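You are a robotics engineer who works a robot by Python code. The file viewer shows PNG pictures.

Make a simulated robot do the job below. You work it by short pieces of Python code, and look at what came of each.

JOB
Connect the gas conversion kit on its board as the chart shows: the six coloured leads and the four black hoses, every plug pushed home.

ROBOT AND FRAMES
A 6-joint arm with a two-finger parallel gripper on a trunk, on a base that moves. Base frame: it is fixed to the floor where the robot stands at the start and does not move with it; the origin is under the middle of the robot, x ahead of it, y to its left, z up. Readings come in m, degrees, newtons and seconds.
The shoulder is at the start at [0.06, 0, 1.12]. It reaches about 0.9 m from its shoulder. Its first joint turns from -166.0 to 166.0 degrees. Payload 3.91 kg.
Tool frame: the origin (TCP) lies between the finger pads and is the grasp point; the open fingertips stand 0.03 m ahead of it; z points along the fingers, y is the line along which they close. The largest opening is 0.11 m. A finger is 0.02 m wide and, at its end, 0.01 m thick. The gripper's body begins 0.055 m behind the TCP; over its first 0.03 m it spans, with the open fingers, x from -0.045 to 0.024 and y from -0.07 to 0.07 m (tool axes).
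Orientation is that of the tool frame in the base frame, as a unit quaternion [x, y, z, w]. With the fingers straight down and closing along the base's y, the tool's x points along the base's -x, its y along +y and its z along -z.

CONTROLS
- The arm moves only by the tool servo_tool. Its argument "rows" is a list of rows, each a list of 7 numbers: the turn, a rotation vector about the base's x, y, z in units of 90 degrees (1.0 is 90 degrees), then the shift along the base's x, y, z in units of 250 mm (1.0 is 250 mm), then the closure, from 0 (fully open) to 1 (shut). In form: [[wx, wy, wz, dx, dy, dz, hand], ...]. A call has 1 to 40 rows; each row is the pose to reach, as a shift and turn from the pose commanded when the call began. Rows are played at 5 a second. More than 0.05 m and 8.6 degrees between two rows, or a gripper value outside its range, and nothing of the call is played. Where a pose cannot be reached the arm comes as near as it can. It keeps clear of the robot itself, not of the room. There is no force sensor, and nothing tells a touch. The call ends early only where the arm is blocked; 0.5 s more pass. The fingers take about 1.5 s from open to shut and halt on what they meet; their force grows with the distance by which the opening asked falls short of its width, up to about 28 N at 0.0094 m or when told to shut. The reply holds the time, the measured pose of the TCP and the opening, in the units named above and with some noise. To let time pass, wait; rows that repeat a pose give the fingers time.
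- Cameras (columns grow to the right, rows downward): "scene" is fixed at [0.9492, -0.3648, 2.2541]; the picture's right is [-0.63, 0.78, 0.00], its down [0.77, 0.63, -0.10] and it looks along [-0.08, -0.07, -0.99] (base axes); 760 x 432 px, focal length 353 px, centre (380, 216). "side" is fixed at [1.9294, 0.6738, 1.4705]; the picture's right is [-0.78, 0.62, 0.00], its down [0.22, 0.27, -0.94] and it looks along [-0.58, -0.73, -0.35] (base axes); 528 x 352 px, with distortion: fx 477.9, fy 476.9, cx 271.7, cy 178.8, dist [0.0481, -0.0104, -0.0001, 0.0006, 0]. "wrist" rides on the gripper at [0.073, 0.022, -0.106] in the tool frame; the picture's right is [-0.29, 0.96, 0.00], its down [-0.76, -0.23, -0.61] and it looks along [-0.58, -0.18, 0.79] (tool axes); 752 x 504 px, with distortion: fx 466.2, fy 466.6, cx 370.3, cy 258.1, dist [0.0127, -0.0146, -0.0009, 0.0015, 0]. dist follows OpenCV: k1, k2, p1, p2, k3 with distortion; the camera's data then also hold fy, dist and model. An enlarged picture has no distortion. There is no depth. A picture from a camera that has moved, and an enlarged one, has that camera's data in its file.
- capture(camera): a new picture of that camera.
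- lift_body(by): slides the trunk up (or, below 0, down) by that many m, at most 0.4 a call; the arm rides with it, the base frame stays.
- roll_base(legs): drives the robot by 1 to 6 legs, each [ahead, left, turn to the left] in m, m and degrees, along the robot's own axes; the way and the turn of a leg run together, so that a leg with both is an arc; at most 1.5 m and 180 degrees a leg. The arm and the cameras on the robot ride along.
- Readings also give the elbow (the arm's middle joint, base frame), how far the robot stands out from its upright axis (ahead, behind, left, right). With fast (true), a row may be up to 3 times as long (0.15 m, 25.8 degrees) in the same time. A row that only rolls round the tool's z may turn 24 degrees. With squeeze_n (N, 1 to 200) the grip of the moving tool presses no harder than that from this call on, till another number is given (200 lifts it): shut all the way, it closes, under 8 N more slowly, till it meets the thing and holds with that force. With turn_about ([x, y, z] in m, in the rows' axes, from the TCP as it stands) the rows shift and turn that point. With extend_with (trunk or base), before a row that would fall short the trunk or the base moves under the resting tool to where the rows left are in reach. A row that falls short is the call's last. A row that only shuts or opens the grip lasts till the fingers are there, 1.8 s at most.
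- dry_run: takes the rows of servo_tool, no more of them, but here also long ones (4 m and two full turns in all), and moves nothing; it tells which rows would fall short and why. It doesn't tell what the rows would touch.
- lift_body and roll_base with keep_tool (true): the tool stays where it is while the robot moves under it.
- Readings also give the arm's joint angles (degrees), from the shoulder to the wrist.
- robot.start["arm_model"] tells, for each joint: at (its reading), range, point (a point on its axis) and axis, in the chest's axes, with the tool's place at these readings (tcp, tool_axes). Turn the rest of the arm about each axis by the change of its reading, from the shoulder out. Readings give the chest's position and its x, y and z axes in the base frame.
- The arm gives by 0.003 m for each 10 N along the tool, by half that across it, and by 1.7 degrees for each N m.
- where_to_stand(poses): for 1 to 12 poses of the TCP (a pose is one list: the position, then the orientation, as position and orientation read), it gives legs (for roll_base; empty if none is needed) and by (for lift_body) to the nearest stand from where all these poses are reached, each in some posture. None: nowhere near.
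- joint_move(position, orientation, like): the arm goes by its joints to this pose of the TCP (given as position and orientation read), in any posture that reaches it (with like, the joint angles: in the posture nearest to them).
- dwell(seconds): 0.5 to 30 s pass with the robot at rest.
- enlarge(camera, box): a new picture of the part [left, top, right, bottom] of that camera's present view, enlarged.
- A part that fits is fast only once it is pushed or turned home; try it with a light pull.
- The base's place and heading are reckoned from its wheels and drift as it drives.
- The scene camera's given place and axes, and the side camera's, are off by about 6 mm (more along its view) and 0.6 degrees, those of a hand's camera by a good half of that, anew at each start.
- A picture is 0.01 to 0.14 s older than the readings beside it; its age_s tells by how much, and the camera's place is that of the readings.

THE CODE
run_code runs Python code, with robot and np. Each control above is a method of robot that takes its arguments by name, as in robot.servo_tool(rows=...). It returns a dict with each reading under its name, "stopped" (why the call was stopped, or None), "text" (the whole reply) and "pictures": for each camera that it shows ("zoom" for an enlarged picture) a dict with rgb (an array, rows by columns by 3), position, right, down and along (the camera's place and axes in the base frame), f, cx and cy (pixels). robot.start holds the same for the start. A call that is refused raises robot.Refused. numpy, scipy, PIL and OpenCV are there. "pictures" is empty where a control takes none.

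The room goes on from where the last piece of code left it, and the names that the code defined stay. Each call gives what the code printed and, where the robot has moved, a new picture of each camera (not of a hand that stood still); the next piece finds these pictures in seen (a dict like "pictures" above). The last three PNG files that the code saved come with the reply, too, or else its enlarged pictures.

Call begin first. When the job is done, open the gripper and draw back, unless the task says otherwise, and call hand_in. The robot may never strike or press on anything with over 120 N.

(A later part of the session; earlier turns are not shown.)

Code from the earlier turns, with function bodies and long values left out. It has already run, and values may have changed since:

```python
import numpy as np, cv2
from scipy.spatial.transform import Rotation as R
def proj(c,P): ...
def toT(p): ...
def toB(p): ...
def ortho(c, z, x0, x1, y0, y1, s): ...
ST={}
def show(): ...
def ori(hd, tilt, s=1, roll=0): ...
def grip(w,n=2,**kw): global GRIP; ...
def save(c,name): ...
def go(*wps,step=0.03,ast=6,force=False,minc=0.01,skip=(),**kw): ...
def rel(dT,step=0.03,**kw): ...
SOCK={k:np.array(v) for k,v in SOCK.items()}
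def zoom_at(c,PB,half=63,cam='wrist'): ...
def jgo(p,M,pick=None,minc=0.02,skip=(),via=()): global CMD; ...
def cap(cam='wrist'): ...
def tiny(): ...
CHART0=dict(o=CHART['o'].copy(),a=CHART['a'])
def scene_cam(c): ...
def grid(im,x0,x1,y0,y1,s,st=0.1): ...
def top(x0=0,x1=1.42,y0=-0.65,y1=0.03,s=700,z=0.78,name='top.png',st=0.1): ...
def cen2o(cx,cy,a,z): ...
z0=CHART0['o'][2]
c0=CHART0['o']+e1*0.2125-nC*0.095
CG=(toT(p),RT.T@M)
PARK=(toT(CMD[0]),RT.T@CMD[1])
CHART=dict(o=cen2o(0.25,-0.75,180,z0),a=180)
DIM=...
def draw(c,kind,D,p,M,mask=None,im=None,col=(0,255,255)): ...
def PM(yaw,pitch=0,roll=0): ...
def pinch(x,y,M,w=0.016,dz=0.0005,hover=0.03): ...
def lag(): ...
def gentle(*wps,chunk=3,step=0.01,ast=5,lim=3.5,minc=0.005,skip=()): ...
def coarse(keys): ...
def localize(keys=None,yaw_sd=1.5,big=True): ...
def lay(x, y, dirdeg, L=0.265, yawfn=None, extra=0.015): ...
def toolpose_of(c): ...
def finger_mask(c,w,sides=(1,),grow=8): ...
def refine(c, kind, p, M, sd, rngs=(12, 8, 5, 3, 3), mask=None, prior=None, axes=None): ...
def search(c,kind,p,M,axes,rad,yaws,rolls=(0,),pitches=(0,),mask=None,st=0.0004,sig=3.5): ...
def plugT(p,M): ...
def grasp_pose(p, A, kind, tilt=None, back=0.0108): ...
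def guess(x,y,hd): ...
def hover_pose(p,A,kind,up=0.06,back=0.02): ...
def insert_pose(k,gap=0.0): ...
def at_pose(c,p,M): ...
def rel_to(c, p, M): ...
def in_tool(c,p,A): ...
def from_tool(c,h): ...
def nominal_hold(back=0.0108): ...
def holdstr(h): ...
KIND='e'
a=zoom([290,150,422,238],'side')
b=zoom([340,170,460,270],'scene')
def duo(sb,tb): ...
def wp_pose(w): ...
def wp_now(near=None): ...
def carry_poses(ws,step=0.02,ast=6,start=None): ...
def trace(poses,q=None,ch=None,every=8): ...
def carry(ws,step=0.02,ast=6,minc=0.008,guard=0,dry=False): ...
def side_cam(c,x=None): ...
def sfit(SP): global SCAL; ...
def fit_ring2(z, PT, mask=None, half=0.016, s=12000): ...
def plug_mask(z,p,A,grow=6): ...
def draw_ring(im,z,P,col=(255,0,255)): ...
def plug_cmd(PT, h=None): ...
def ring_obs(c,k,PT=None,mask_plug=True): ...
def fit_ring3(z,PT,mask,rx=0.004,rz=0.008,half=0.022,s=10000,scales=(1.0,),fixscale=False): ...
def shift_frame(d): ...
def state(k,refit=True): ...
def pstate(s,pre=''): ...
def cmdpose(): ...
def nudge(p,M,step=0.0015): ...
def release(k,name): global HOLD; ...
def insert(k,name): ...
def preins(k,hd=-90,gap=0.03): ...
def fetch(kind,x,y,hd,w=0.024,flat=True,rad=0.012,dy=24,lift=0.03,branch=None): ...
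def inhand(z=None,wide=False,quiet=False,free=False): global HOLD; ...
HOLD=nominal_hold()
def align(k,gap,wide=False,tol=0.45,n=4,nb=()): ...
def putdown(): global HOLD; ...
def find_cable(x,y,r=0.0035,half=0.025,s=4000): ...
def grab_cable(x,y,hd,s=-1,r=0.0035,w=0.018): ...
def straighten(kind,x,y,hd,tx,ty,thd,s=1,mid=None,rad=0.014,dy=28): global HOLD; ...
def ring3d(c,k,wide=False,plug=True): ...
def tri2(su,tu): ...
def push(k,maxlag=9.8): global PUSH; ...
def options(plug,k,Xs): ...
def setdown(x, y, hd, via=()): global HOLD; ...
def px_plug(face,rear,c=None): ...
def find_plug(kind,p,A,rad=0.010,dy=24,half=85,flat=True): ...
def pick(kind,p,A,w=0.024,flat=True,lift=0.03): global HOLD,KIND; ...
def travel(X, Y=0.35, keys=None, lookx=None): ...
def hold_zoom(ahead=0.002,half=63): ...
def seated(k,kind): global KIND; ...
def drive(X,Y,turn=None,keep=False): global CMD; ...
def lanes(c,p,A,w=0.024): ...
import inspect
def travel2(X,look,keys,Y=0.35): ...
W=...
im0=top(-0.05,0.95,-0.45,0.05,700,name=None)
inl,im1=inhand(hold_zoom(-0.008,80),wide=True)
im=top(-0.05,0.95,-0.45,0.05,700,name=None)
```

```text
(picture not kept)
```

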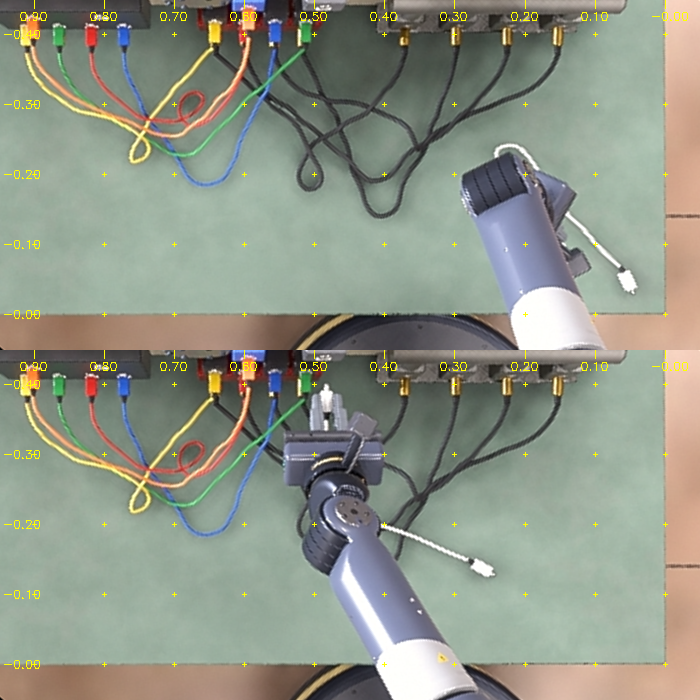

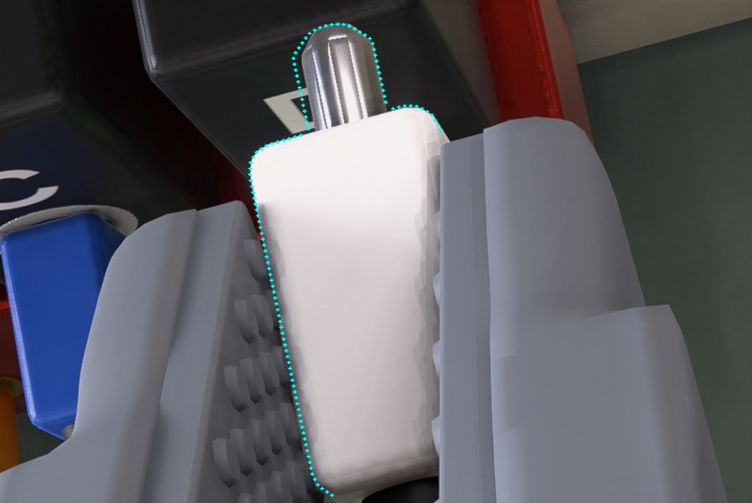

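```python
tiny()
carry([preins('P',270,0.032)],step=0.012)
insert('P','white')
rel([0,0.06,0.12],minc=0.002);show()
im=top(0.0,1.0,-0.45,0.05,1000,name=None)
save(im,'b.png')
```

```text
0 tip-hole x -3.2 z -0.4 y 23.0 axis +0.7 -0.4 ring dz -1.2 inl 1.00
  1 tip-hole x -0.8 z -0.0 y 10.9 axis +0.2 +0.1 ring dz -1.4 inl 1.00
hold fwd +0.8 left -0.5 up +0.6 | yaw -0.0 pitch +0.0 roll +0.0 inl 0.69 n 98 w 0.0131 | moved 0.06 | free fit: up +0.9 pitch +0.4 inl 0.76
  0 tip-hole x -1.0 z -0.1 y 10.9 axis -0.6 +0.1 ring dz -1.4 inl 1.00
  2 tip-hole x +0.2 z -0.1 y 2.7 axis -0.2 -0.3 ring dz -1.4 inl 0.86
  push 11.7 6.5>8.15 4.0>6.87 2.5>6.03 1.0>4.99 -0.5>4.59 -2.0>4.04 -3.5>1.15 -5.0>-0.03 -6.0>-0.06 slip [-0.1  0. ]
  light pull: gap -0.02
P seated gap -0.07 plug 0.98 ring 0.31
T [ 0.4983 -0.2757  1.161 ] z [ 0.0004 -0.7073 -0.7069] x [-0.0049 -0.7069  0.7073] w 0.0227 q [-32.1, 32.6, 0.0, 76.1, -36.5, 35.8, -127.2] trunk [-0.56, 0.03]
at 1558 s; pictures: scene, wrist, side, t.png, a.png, b.png
```

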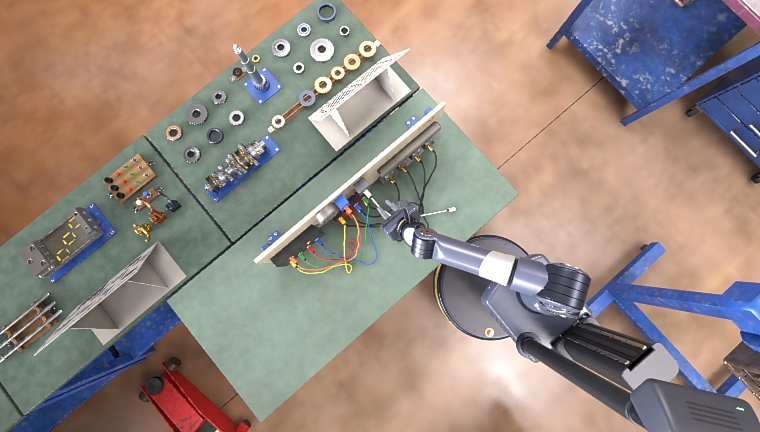

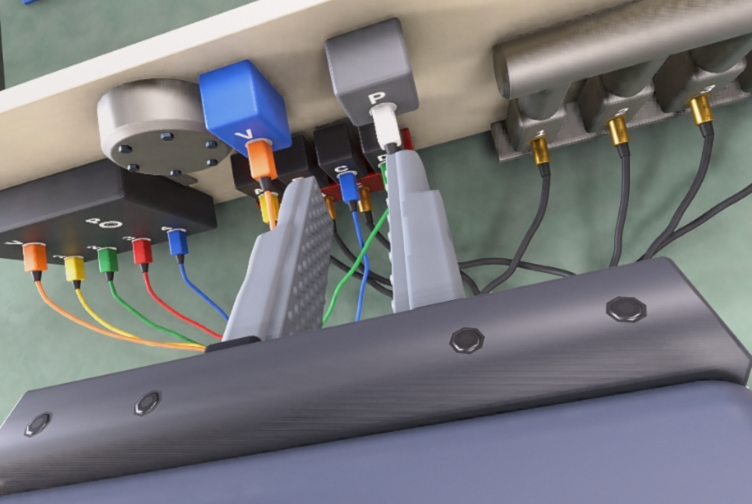

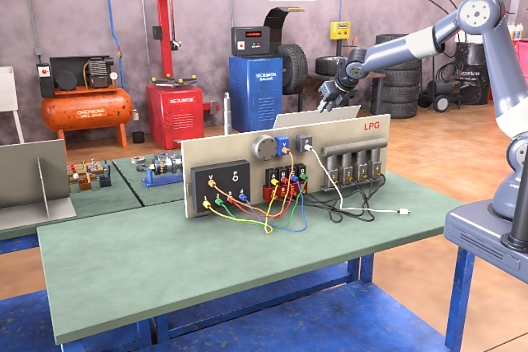

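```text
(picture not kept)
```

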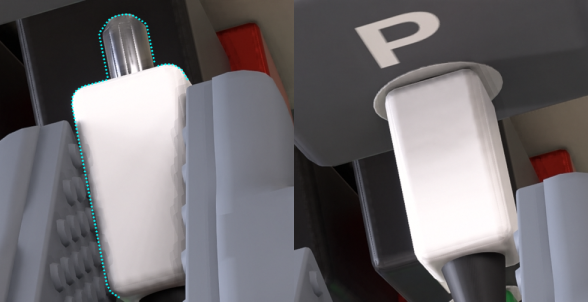

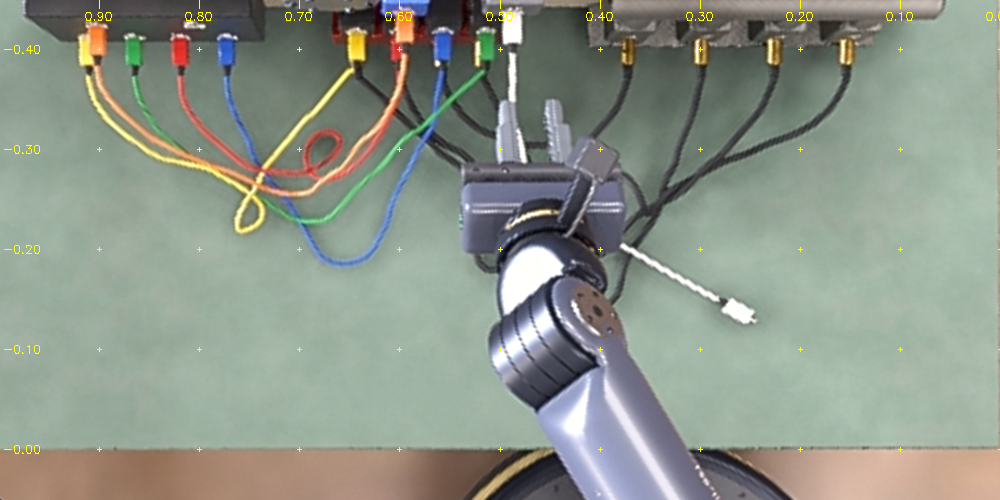

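```python
tiny()
options((0.25,-0.131,150),'cP',[0.45,0.5,0.55,0.6])
travel2(0.54,[0.74,-0.17,1.12],['cP'])
inl=fetch('e',0.251,-0.130,150,rad=0.014)
print(inl);show()
W=[(0.27,-0.13,0.87,155,42),(0.40,-0.13,1.0,195,36),(0.60,-0.16,1.04,240,38),(0.76,-0.25,1.0,267,44),(0.781,-0.31,0.94,270,45),preins('cP',270,0.04)]
carry(W,step=0.012,dry=True)
```

```text
0.45 pick [array([  5.,  74.,  71., -45.,  66., -35.])] ins [array([ -33.,   69.,   51.,  -51.,   30., -109.])]
0.5 pick [array([ 11.,  75.,  69., -48.,  64., -38.])] ins [array([ -29.,   66.,   59.,  -56.,   24., -106.])]
0.55 pick [array([ 16.,  76.,  66., -50.,  63., -42.])] ins [array([ -24.,   63.,   65.,  -61.,   19., -103.])]
0.6 pick [array([ 21.,  77.,  62., -52.,  62., -47.])] ins [array([ -19.,   61.,   70.,  -66.,   15., -100.])]
robot at T [0.5484 0.3506] -93.0
coarse ['cP'] [ 0.9958 -3.9865  0.    ] 60.0
reloc mm [-0.8051  1.9893] deg 0.00 rms 0.00 n 1
robot [0.5471 0.3532 1.1204]
plug (0.2492 -0.1236 z-0.1) hd 149.6 pitch 0.0 roll -0.0 score 5.5 inl 0.99 | free pitch 0.2 roll -0.5 inl 0.99
hold fwd +0.2 left -0.4 up +0.6 | yaw +1.7 pitch +0.0 roll +0.0 inl 0.57 n 97 w 0.0128 | moved 0.34 | free fit: up -0.7 pitch +5.4 inl 0.66
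0.5670103092783505
T [ 0.2768 -0.1383  0.8389] z [-0.6091  0.3599 -0.7068] x [-0.6074  0.3614  0.7074] w 0.0128 q [12.8, 71.6, 0.0, 69.5, -49.4, 64.3, -42.2] trunk [-0.56, 0.03]
0 [ 12.  70.  71. -49.  64. -43.] 0.0 (0.0436, 'table', 'finger')
8 [  7.  54.  86. -50.  57. -50.] 0.0 (0.1206, 'table', 'finger')
16 [  0.  38.  99. -52.  50. -61.] 0.0 (0.1865, 'table', 'finger')
24 [ -8.  28. 106. -52.  46. -72.] 0.0 (0.2282, 'table', 'finger')
32 [-19.  24. 109. -54.  41. -79.] 0.0 (0.24, 'top', 'finger')
40 [-27.  24. 107. -56.  36. -86.] 0.0 (0.2237, 'top', 'finger')
48 [-32.  32. 100. -65.  30. -85.] 0.0 (0.1819, 'top', 'finger')
56 [-33.  42.  91. -73.  23. -83.] 0.0 (0.1395, 'control', 'finger')
64 [-31.  55.  79. -77.  20. -83.] 0.0 (0.0723, 'control', 'finger')
67 [-29.  59.  73. -73.  19. -89.] 0.0 (0.0453, 'control', 'finger')
at 1581 s; pictures: scene, wrist, side, t.png, a.png
```

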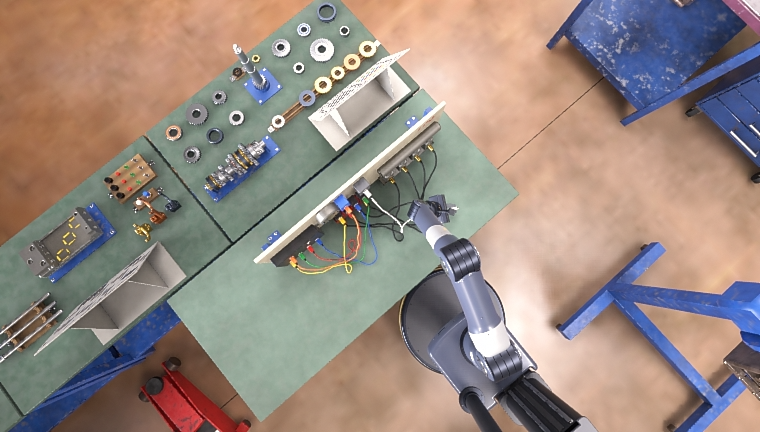

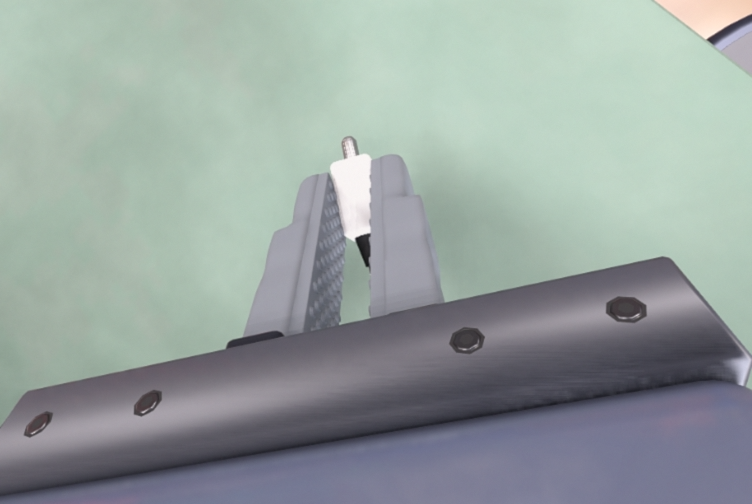

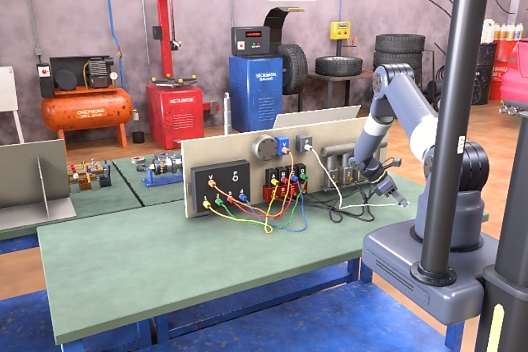

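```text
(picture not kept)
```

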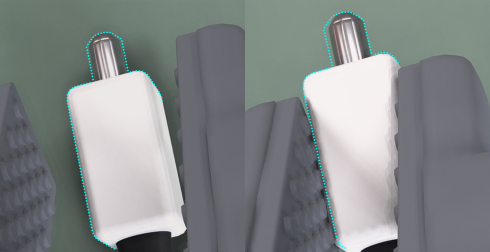

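```python
tiny()
carry(W,step=0.012,guard=5)
inl,im1=inhand(hold_zoom(-0.008,80),wide=True)
c=cap()
# yaw check from the seated plugs' positions
for k in ['c1','c2','c3','c4','cV','cP','eA']:
    print(k,proj(c,toB(SOCK[k])).round(0))
im=top(0.0,1.0,-0.45,0.05,1000,name=None)
save(im,'b.png');save(im1,'a.png');show()
```

```text
hold fwd +0.3 left -0.4 up +0.6 | yaw +2.0 pitch +0.0 roll +0.0 inl 0.58 n 97 w 0.0128 | moved 0.09 | free fit: up +0.0 pitch +8.3 inl 0.71
c1 [[170. 186.]]
c2 [[244. 165.]]
c3 [[323. 142.]]
c4 [[408. 118.]]
cV [[107. 124.]]
cP [[322.  56.]]
eA [[723. -12.]]
T [ 0.7782 -0.3229  0.9364] z [ 0.0053 -0.7062 -0.708 ] x [-0.0039 -0.708   0.7062] w 0.0128 q [-29.0, 59.4, 0.0, 73.1, -73.3, 18.8, -88.0] trunk [-0.56, 0.03]
at 1602 s; pictures: scene, wrist, side, t.png, b.png, a.png
```

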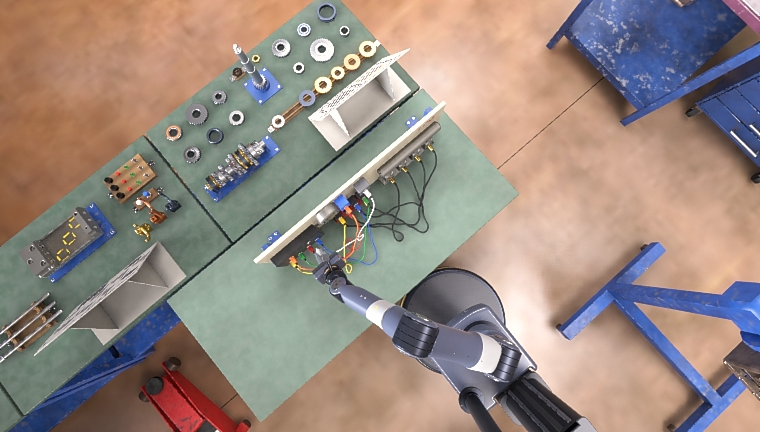

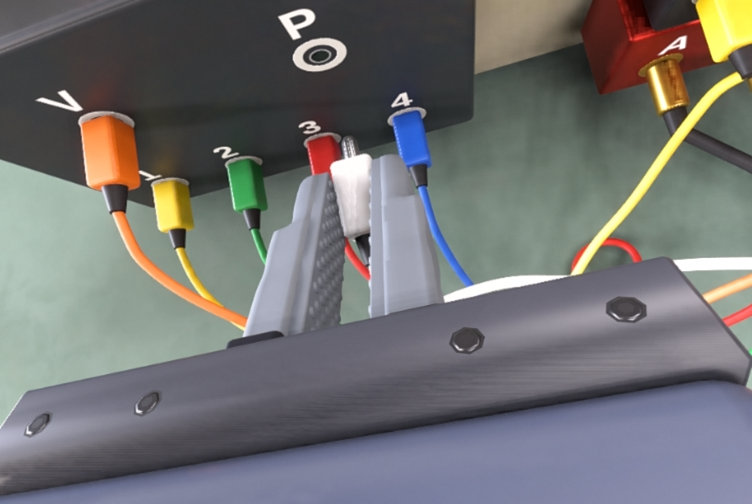

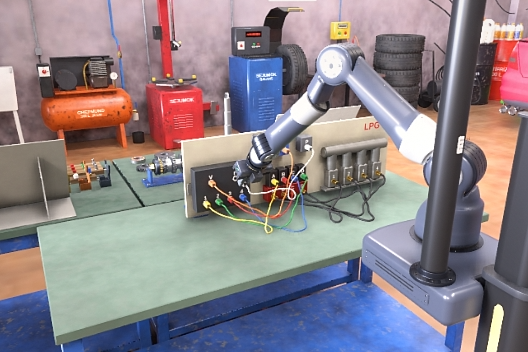

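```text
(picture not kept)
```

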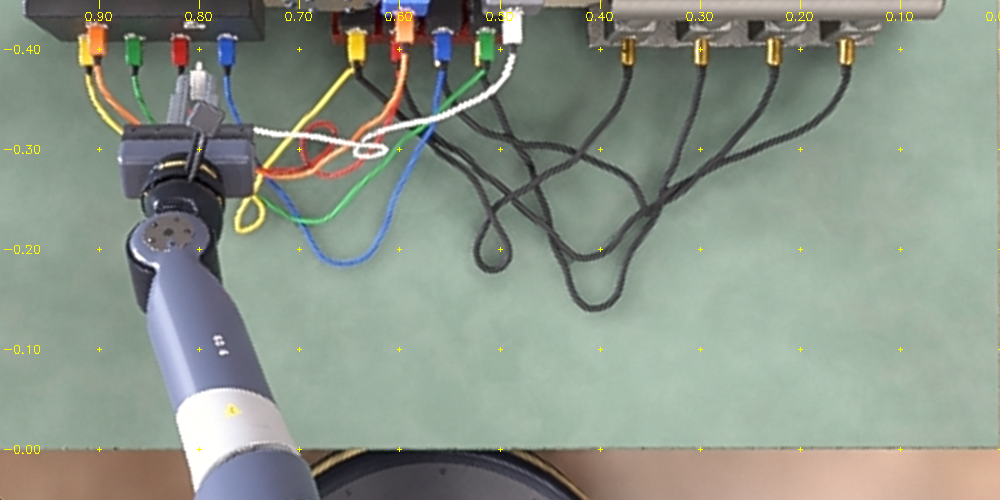

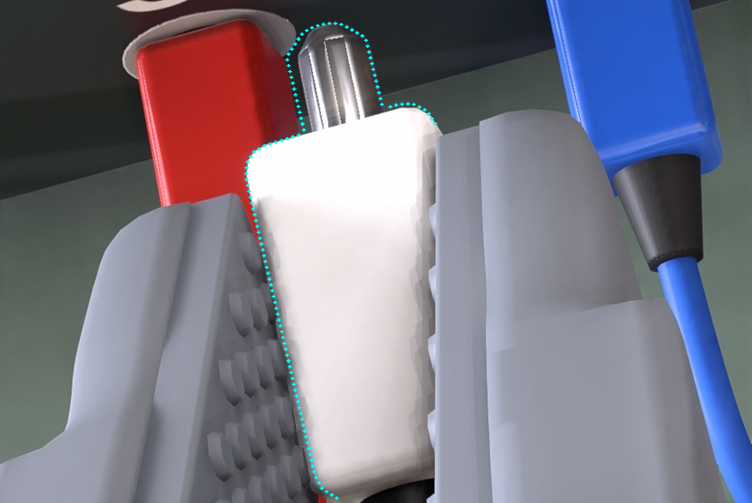

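```python
tiny()
carry([preins('cP',270,0.032)],step=0.012)
HOLD=(HOLD[0],HOLD[1]@R.from_euler('z',-1.3,degrees=True).as_matrix())
print(holdstr(HOLD))
def inhand_fixed():
    global HOLD
    z=hold_zoom(-0.008,80);m=finger_mask(z,ST['width'],(1,),3);p,A=from_tool(z,HOLD)
    p,A,inl,n=refine(z,KIND,p,A,[8,8,0.004,0.004,0.004,0.004],mask=m,rngs=(8,5,3,3))
    HOLD=in_tool(z,p,A);print(holdstr(HOLD),inl)
    return draw(z,KIND,DIM[KIND],*from_tool(z,HOLD),m)
k='cP';pin=DIM[KIND][4]
align(k,pin+0.011,wide=True,nb=(),tol=1,n=1)
im1=inhand_fixed();save(im1,'c.png')
e,f=align(k,pin+0.0028,nb=(),n=5)
assert max(abs(e[0]),abs(e[2]))<0.8
push(k);im2=release(k,'white')
save(im2,'a.png')
rel([0,0.06,0.14],minc=0.002);show()
```

```text
hold fwd +0.3 left -0.4 up +0.6 | yaw +0.7 pitch +0.0 roll +0.0
  0 tip-hole x -3.3 z -0.2 y 25.7 axis +0.6 -0.3 ring dz -1.3 inl 1.00
  1 tip-hole x +0.3 z +0.1 y 10.5 axis +0.6 -0.3 ring dz +0.1 inl 1.00
hold fwd +0.2 left -0.5 up +0.6 | yaw +0.7 pitch +0.0 roll +0.0 0.59375
  0 tip-hole x +0.1 z +0.2 y 10.6 axis +0.6 -0.3 ring dz +0.0 inl 1.00
  2 tip-hole x +0.2 z -0.0 y 2.8 axis +0.6 -0.3 ring dz -0.8 inl 0.86
  push 11.7 6.5>7.92 4.0>6.54 2.5>5.66 1.0>5.47 -0.5>4.55 -2.0>2.08 -3.5>0.77 -5.0>0.04 -6.0>0.00 slip [-0. -0.]
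  light pull: gap 0.03
cP seated gap -0.07 plug 1.00 ring 0.32
T [ 0.7814 -0.276   1.1082] z [ 0.001  -0.7077 -0.7065] x [ 0.004  -0.7065  0.7077] w 0.023 q [-31.9, 37.4, 0.0, 78.5, -43.4, 30.1, -119.4] trunk [-0.56, 0.03]
at 1616 s; pictures: scene, wrist, side, t.png, c.png, a.png
```

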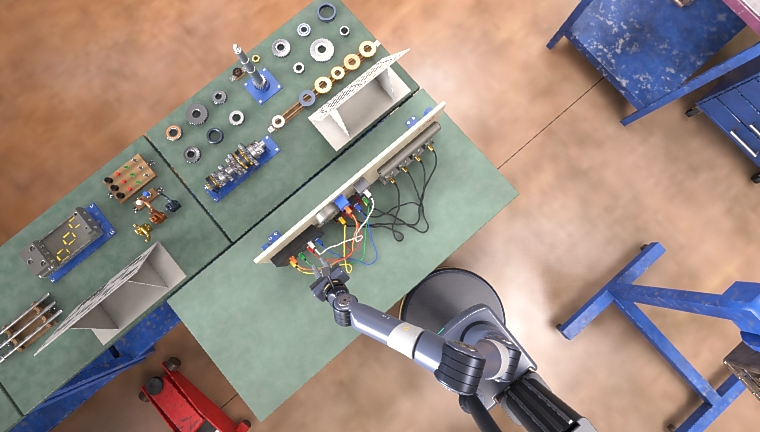

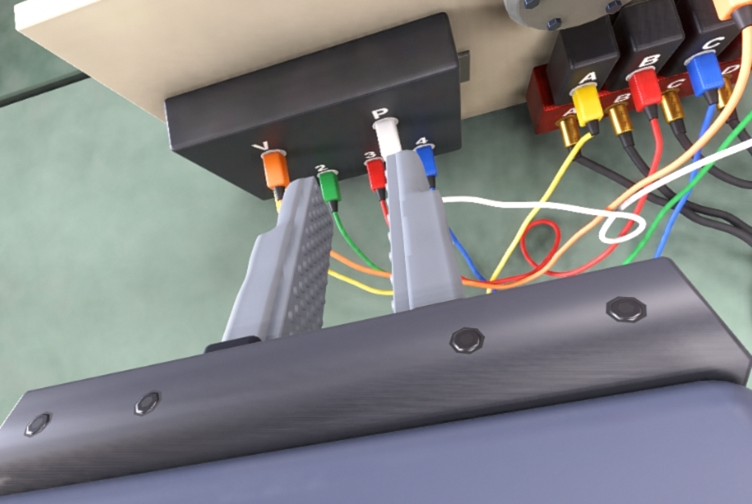

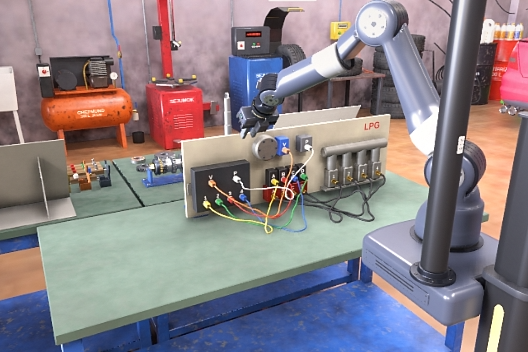

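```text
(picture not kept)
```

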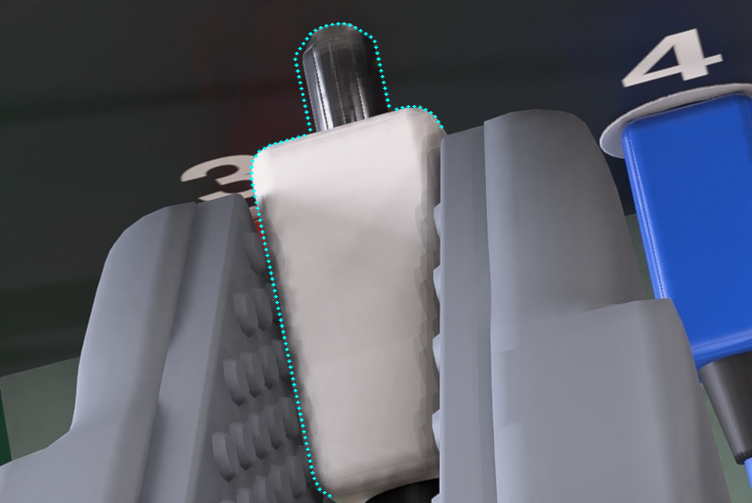

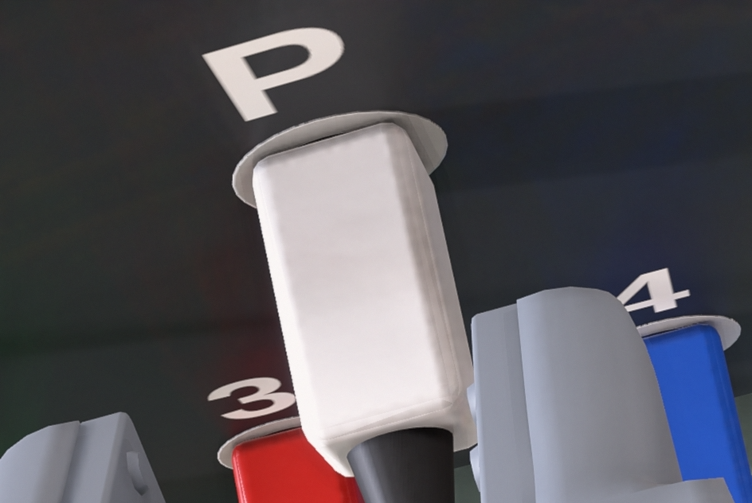

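```python
tiny()
print(CHART0,CHART,c0,z0,CG,PARK)
```

```text
{'o': array([ 0.6278, -0.1805,  0.774 ]), 'a': 19.85} {'o': array([ 0.4625, -0.845 ,  0.774 ]), 'a': 180} [ 0.8599 -0.1977  0.774 ] 0.7740080919309769 (array([ 0.8685, -0.2501,  1.0264]), array([[-0.7807, -0.2941, -0.5514],
       [-0.5065,  0.8145,  0.2827],
       [ 0.366 ,  0.5   , -0.7849]])) (array([ 0.2597, -0.6979,  1.0249]), array([[ 0.9063,  0.    ,  0.4226],
       [ 0.2113, -0.866 , -0.4532],
       [ 0.366 ,  0.5   , -0.7849]]))
at 1616 s; pictures: t.png
```

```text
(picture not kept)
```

```python
tiny()
grip(0.11)
jgo(toB([0.45,-0.03,1.15]),ori(-90,15,-1),pick=lambda q:q[4]>0,minc=0.012)
x0,x1,y0,y1,s=0.3,1.3,-0.47,0.05,1200
def foot(cx,cy,a):
    o=cen2o(cx,cy,a,0);ar=np.radians(a);e=np.array([np.cos(ar),np.sin(ar),0]);n=np.array([-np.sin(ar),np.cos(ar),0])
    return np.array([o,o+e*0.425,o+e*0.425-n*0.195,o-n*0.195])
def ovl(im,P,col):
    im=np.ascontiguousarray(im);uv=np.c_[(x1-P[:,0])*s,(P[:,1]-y0)*s].round().astype(np.int32);cv2.polylines(im,[uv],True,col,1);return im
im=top(x0,x1,y0,y1,s,name=None)
im=ovl(im,foot(c0[0],c0[1],19.85),(255,0,255))
im=ovl(im,foot(c0[0]+0.025,c0[1]+0.025,19.85),(0,255,255))
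save(im,'b.png')
st=robot.start['pictures']['scene']
print(st.keys())
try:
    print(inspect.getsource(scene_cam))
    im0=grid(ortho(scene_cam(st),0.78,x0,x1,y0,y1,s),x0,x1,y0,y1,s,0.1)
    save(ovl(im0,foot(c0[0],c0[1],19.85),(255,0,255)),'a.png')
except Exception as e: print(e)
print(foot(c0[0],c0[1],19.85))
```

```text
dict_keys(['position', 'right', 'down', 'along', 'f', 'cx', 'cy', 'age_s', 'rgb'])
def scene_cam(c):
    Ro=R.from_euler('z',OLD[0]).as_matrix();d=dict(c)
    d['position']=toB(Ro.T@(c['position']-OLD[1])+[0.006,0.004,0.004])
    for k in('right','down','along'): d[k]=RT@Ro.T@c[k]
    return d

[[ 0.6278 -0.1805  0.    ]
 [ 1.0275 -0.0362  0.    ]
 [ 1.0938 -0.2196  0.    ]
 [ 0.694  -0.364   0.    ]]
at 1624 s; pictures: scene, wrist, side, t.png, b.png, a.png
```

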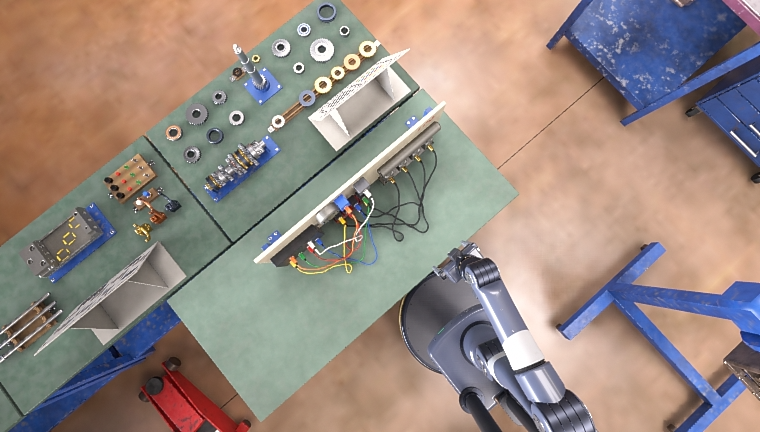

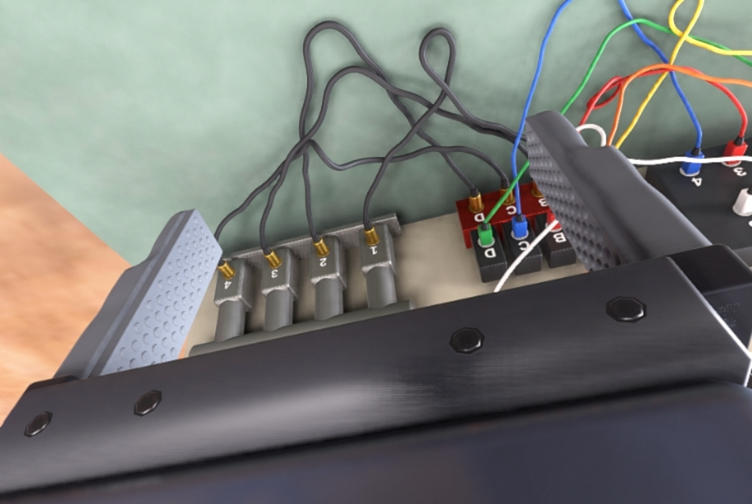

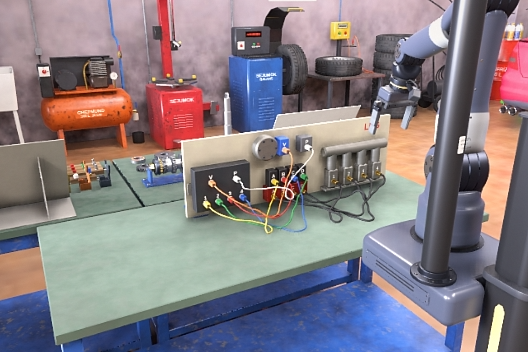

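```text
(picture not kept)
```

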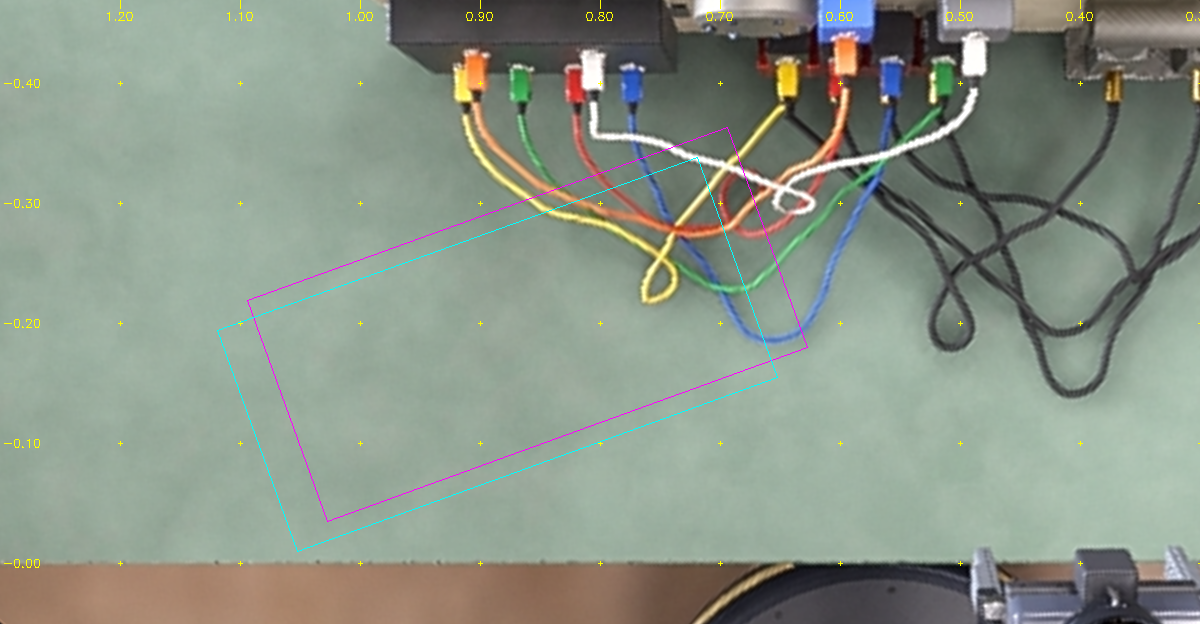

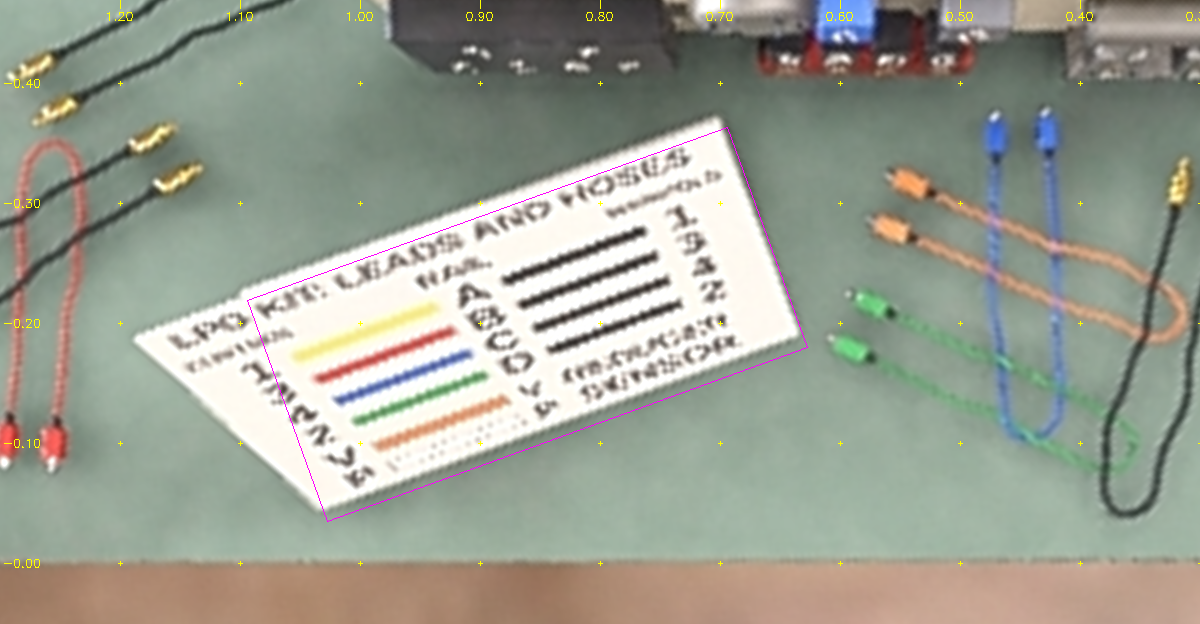

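```python
tiny()
def sheet(keys,half=30,size=250):
    c=cap();out=[]
    for k in keys:
        z=zoom_at(c,toB(SOCK[k]+[0,0.008,0]),half=half)['rgb'];h,w=z.shape[:2]
        t=cv2.resize(z[:,(w-h)//2:(w+h)//2],(size,size),interpolation=cv2.INTER_AREA).copy()
        cv2.putText(t,k,(4,20),cv2.FONT_HERSHEY_SIMPLEX,0.7,(0,255,255),2);out.append(t)
    return np.hstack(out)
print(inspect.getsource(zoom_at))
grip(0.11)
jgo(toB([0.575,-0.20,1.00]),ori(-90,48,1),pick=lambda q:q[4]>0,minc=0.012)
show()
a=sheet(['hA','hB','hC','hD'],half=45,size=330);b=sheet(['eA','eB','eC','eD'],half=45,size=330)
save(np.vstack([a,b]),'a.png')
```

```text
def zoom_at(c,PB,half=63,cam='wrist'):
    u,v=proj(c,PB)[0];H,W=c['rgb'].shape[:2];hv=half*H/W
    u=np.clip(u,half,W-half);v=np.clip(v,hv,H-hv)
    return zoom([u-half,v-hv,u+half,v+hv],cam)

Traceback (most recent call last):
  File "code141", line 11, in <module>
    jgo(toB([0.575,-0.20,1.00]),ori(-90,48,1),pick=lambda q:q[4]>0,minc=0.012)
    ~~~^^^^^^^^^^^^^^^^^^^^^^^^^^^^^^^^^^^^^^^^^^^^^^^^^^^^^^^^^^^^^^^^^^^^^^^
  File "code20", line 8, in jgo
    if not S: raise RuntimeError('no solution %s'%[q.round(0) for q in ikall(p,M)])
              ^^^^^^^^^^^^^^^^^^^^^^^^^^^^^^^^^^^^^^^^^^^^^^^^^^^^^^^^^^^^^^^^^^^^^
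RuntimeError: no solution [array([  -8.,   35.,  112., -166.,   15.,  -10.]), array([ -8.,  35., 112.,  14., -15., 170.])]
at 1625 s; pictures: scene, wrist, side, t.png
```

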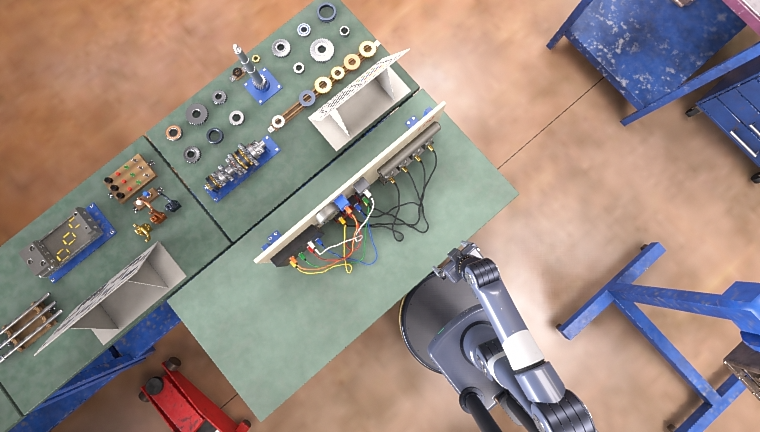

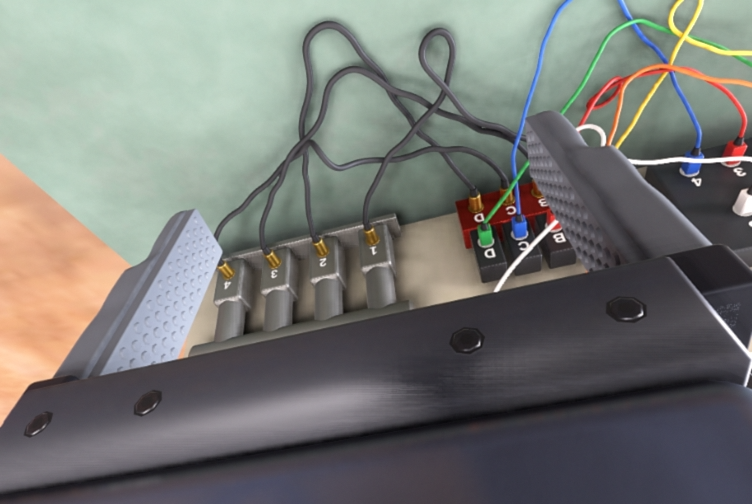

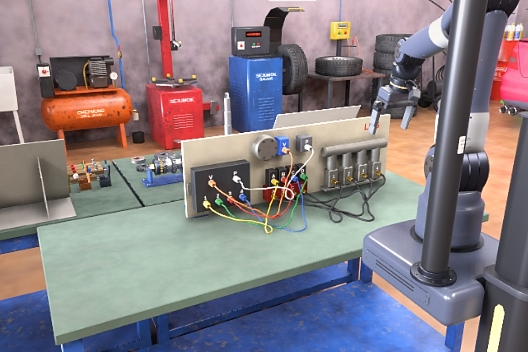

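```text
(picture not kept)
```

```python
tiny()
def sheet(keys,half=30,size=250):
    c=cap();out=[]
    for k in keys:
        z=zoom_at(c,toB(SOCK[k]+[0,0.008,0]),half=half)['rgb'];h,w=z.shape[:2]
        t=cv2.resize(z[::-1,::-1][:,(w-h)//2:(w+h)//2],(size,size),interpolation=cv2.INTER_AREA).copy()
        cv2.putText(t,k,(4,20),cv2.FONT_HERSHEY_SIMPLEX,0.7,(0,255,255),2);out.append(t)
    return np.hstack(out)
jgo(toB([0.555,-0.21,0.99]),ori(-90,0,-1),pick=lambda q:q[4]>0,minc=0.012)
a=sheet(['hA','hB','hC','hD'],half=45,size=330);b=sheet(['eA','eB','eC','eD'],half=45,size=330)
w1=cap()['rgb']
go((toB([0.26,-0.23,0.97]),ori(-90,0,-1)))
m=sheet(['m1','m2','m3','m4'],half=45,size=330)
save(np.vstack([a,b,m]),'a.png');save(w1,'c.png')
```

```text
at 1631 s; pictures: scene, wrist, side, t.png, a.png, c.png
```

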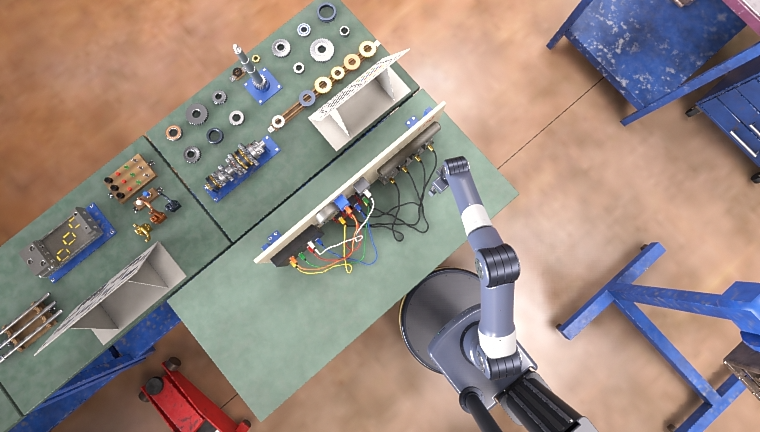

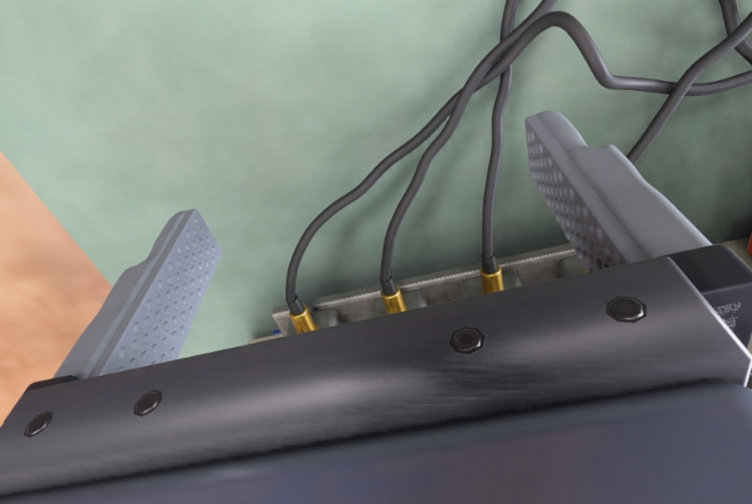

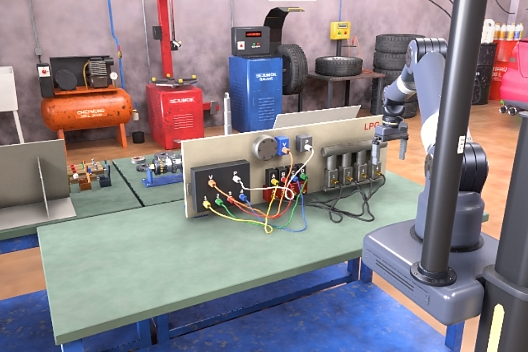

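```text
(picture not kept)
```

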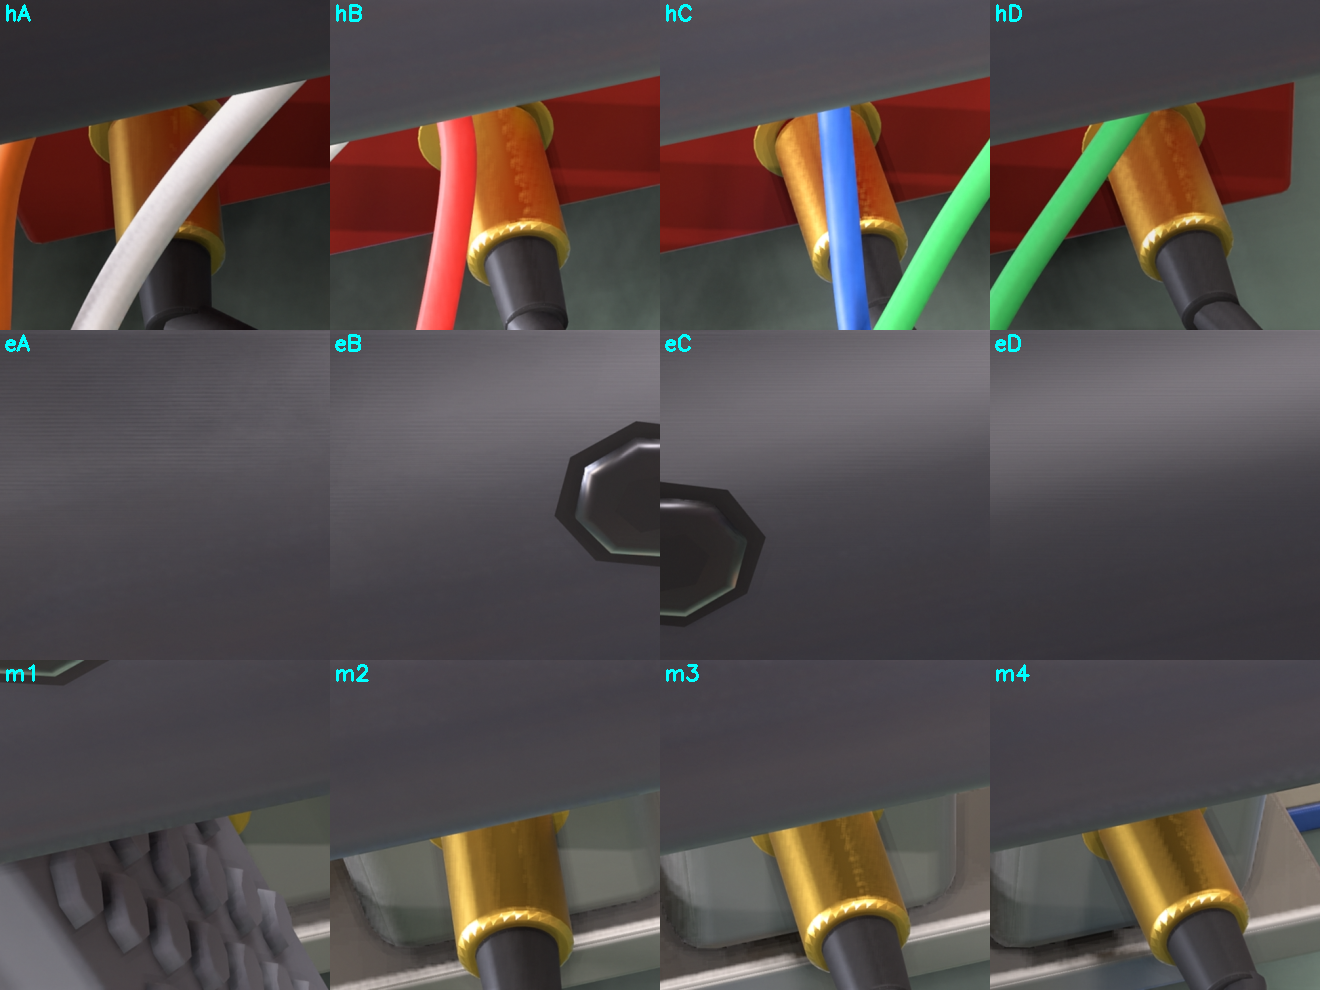

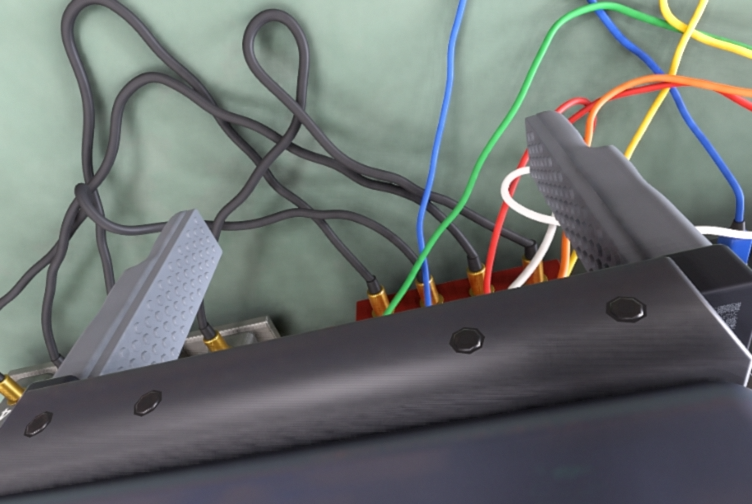

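```python
tiny()
go((toB([0.245,-0.26,0.99]),ori(-90,15,-1)))
m=sheet(['m1','m2','m3','m4'],half=45,size=330)
go((toB([0.3,-0.2,1.04]),ori(-90,15,-1)),(toB([0.545,-0.23,1.04]),ori(-90,20,-1)))
b=sheet(['eA','eB','eC','eD'],half=45,size=330)
a=sheet(['hA','hB','hC','hD'],half=45,size=330)
w1=cap()['rgb']
save(np.vstack([a,b,m]),'a.png')
```

```text
at 1636 s; pictures: scene, wrist, side, t.png, a.png
```

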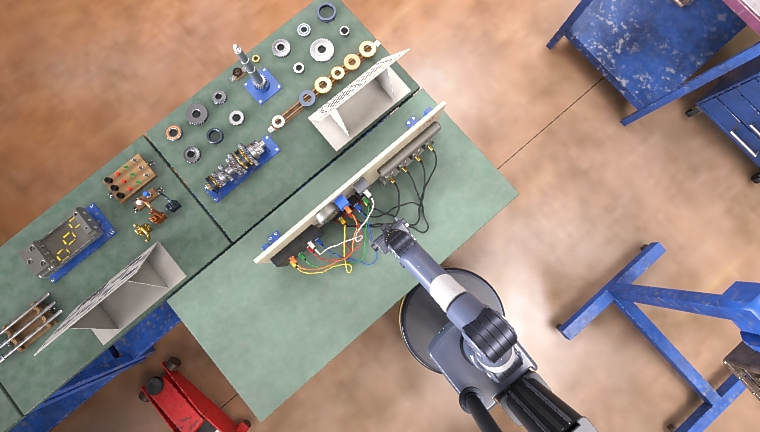

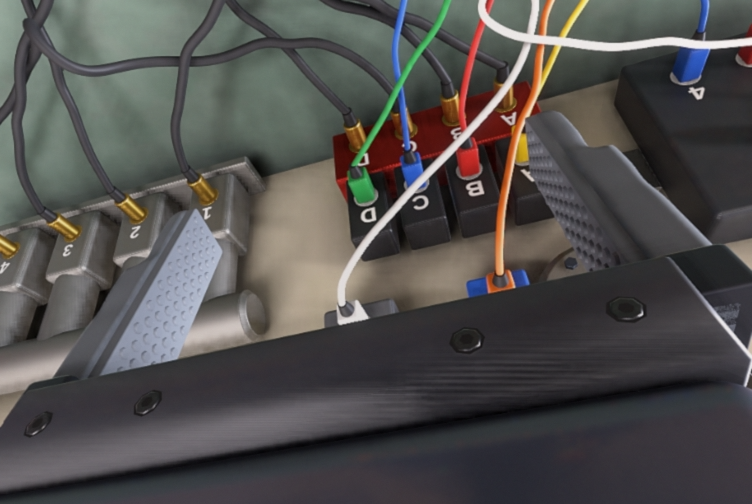

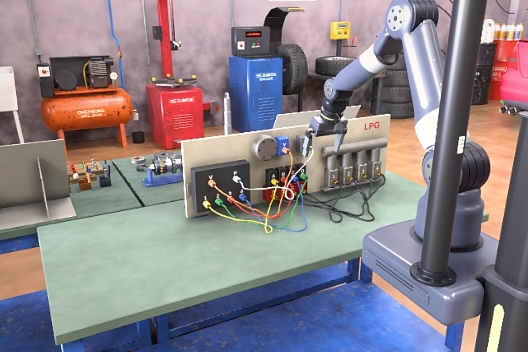

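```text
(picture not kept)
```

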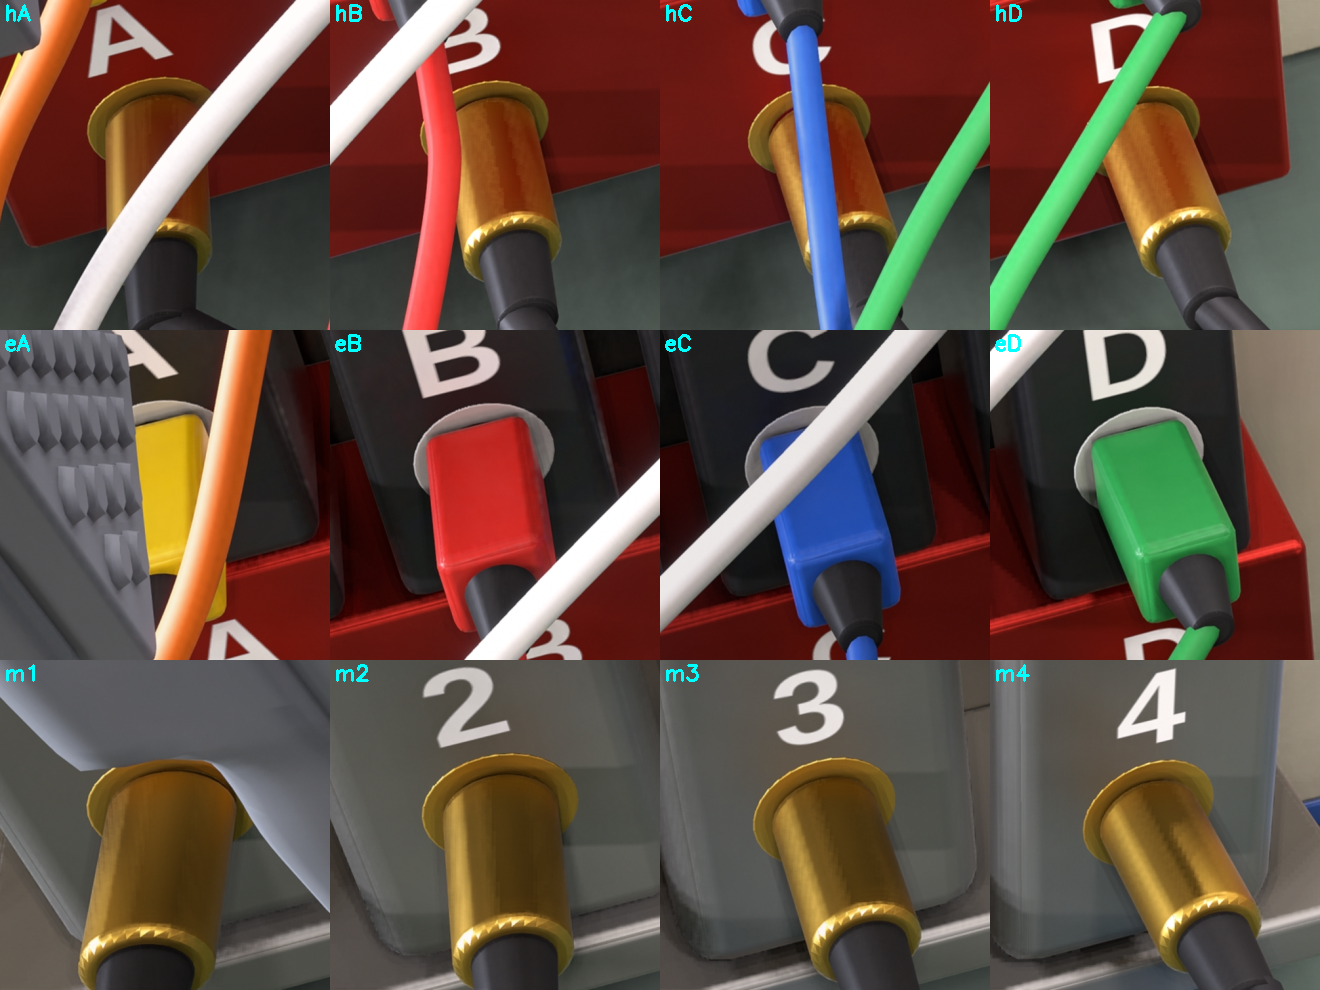

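```python
tiny()
rows=[]
for x,hd,z_ in [(0.46,-65,1.02),(0.63,-110,1.03)]:
    go((toB([x,-0.22,z_]),ori(hd,15,-1)))
    rows.append(sheet(['hA','hB','hC','hD'],half=36,size=350))
save(np.vstack(rows),'a.png')
print(DIM)
```

```text
{'e': array([0.026 , 0.014 , 0.014 , 0.002 , 0.009 , 0.003 , 0.0103, 0.0046, 0.0027]), 'h': array([0.024 , 0.0139, 0.014 , 0.0013, 0.0129, 0.0035, 0.011 , 0.005 , 0.0042])}
at 1639 s; pictures: scene, wrist, side, t.png, a.png
```

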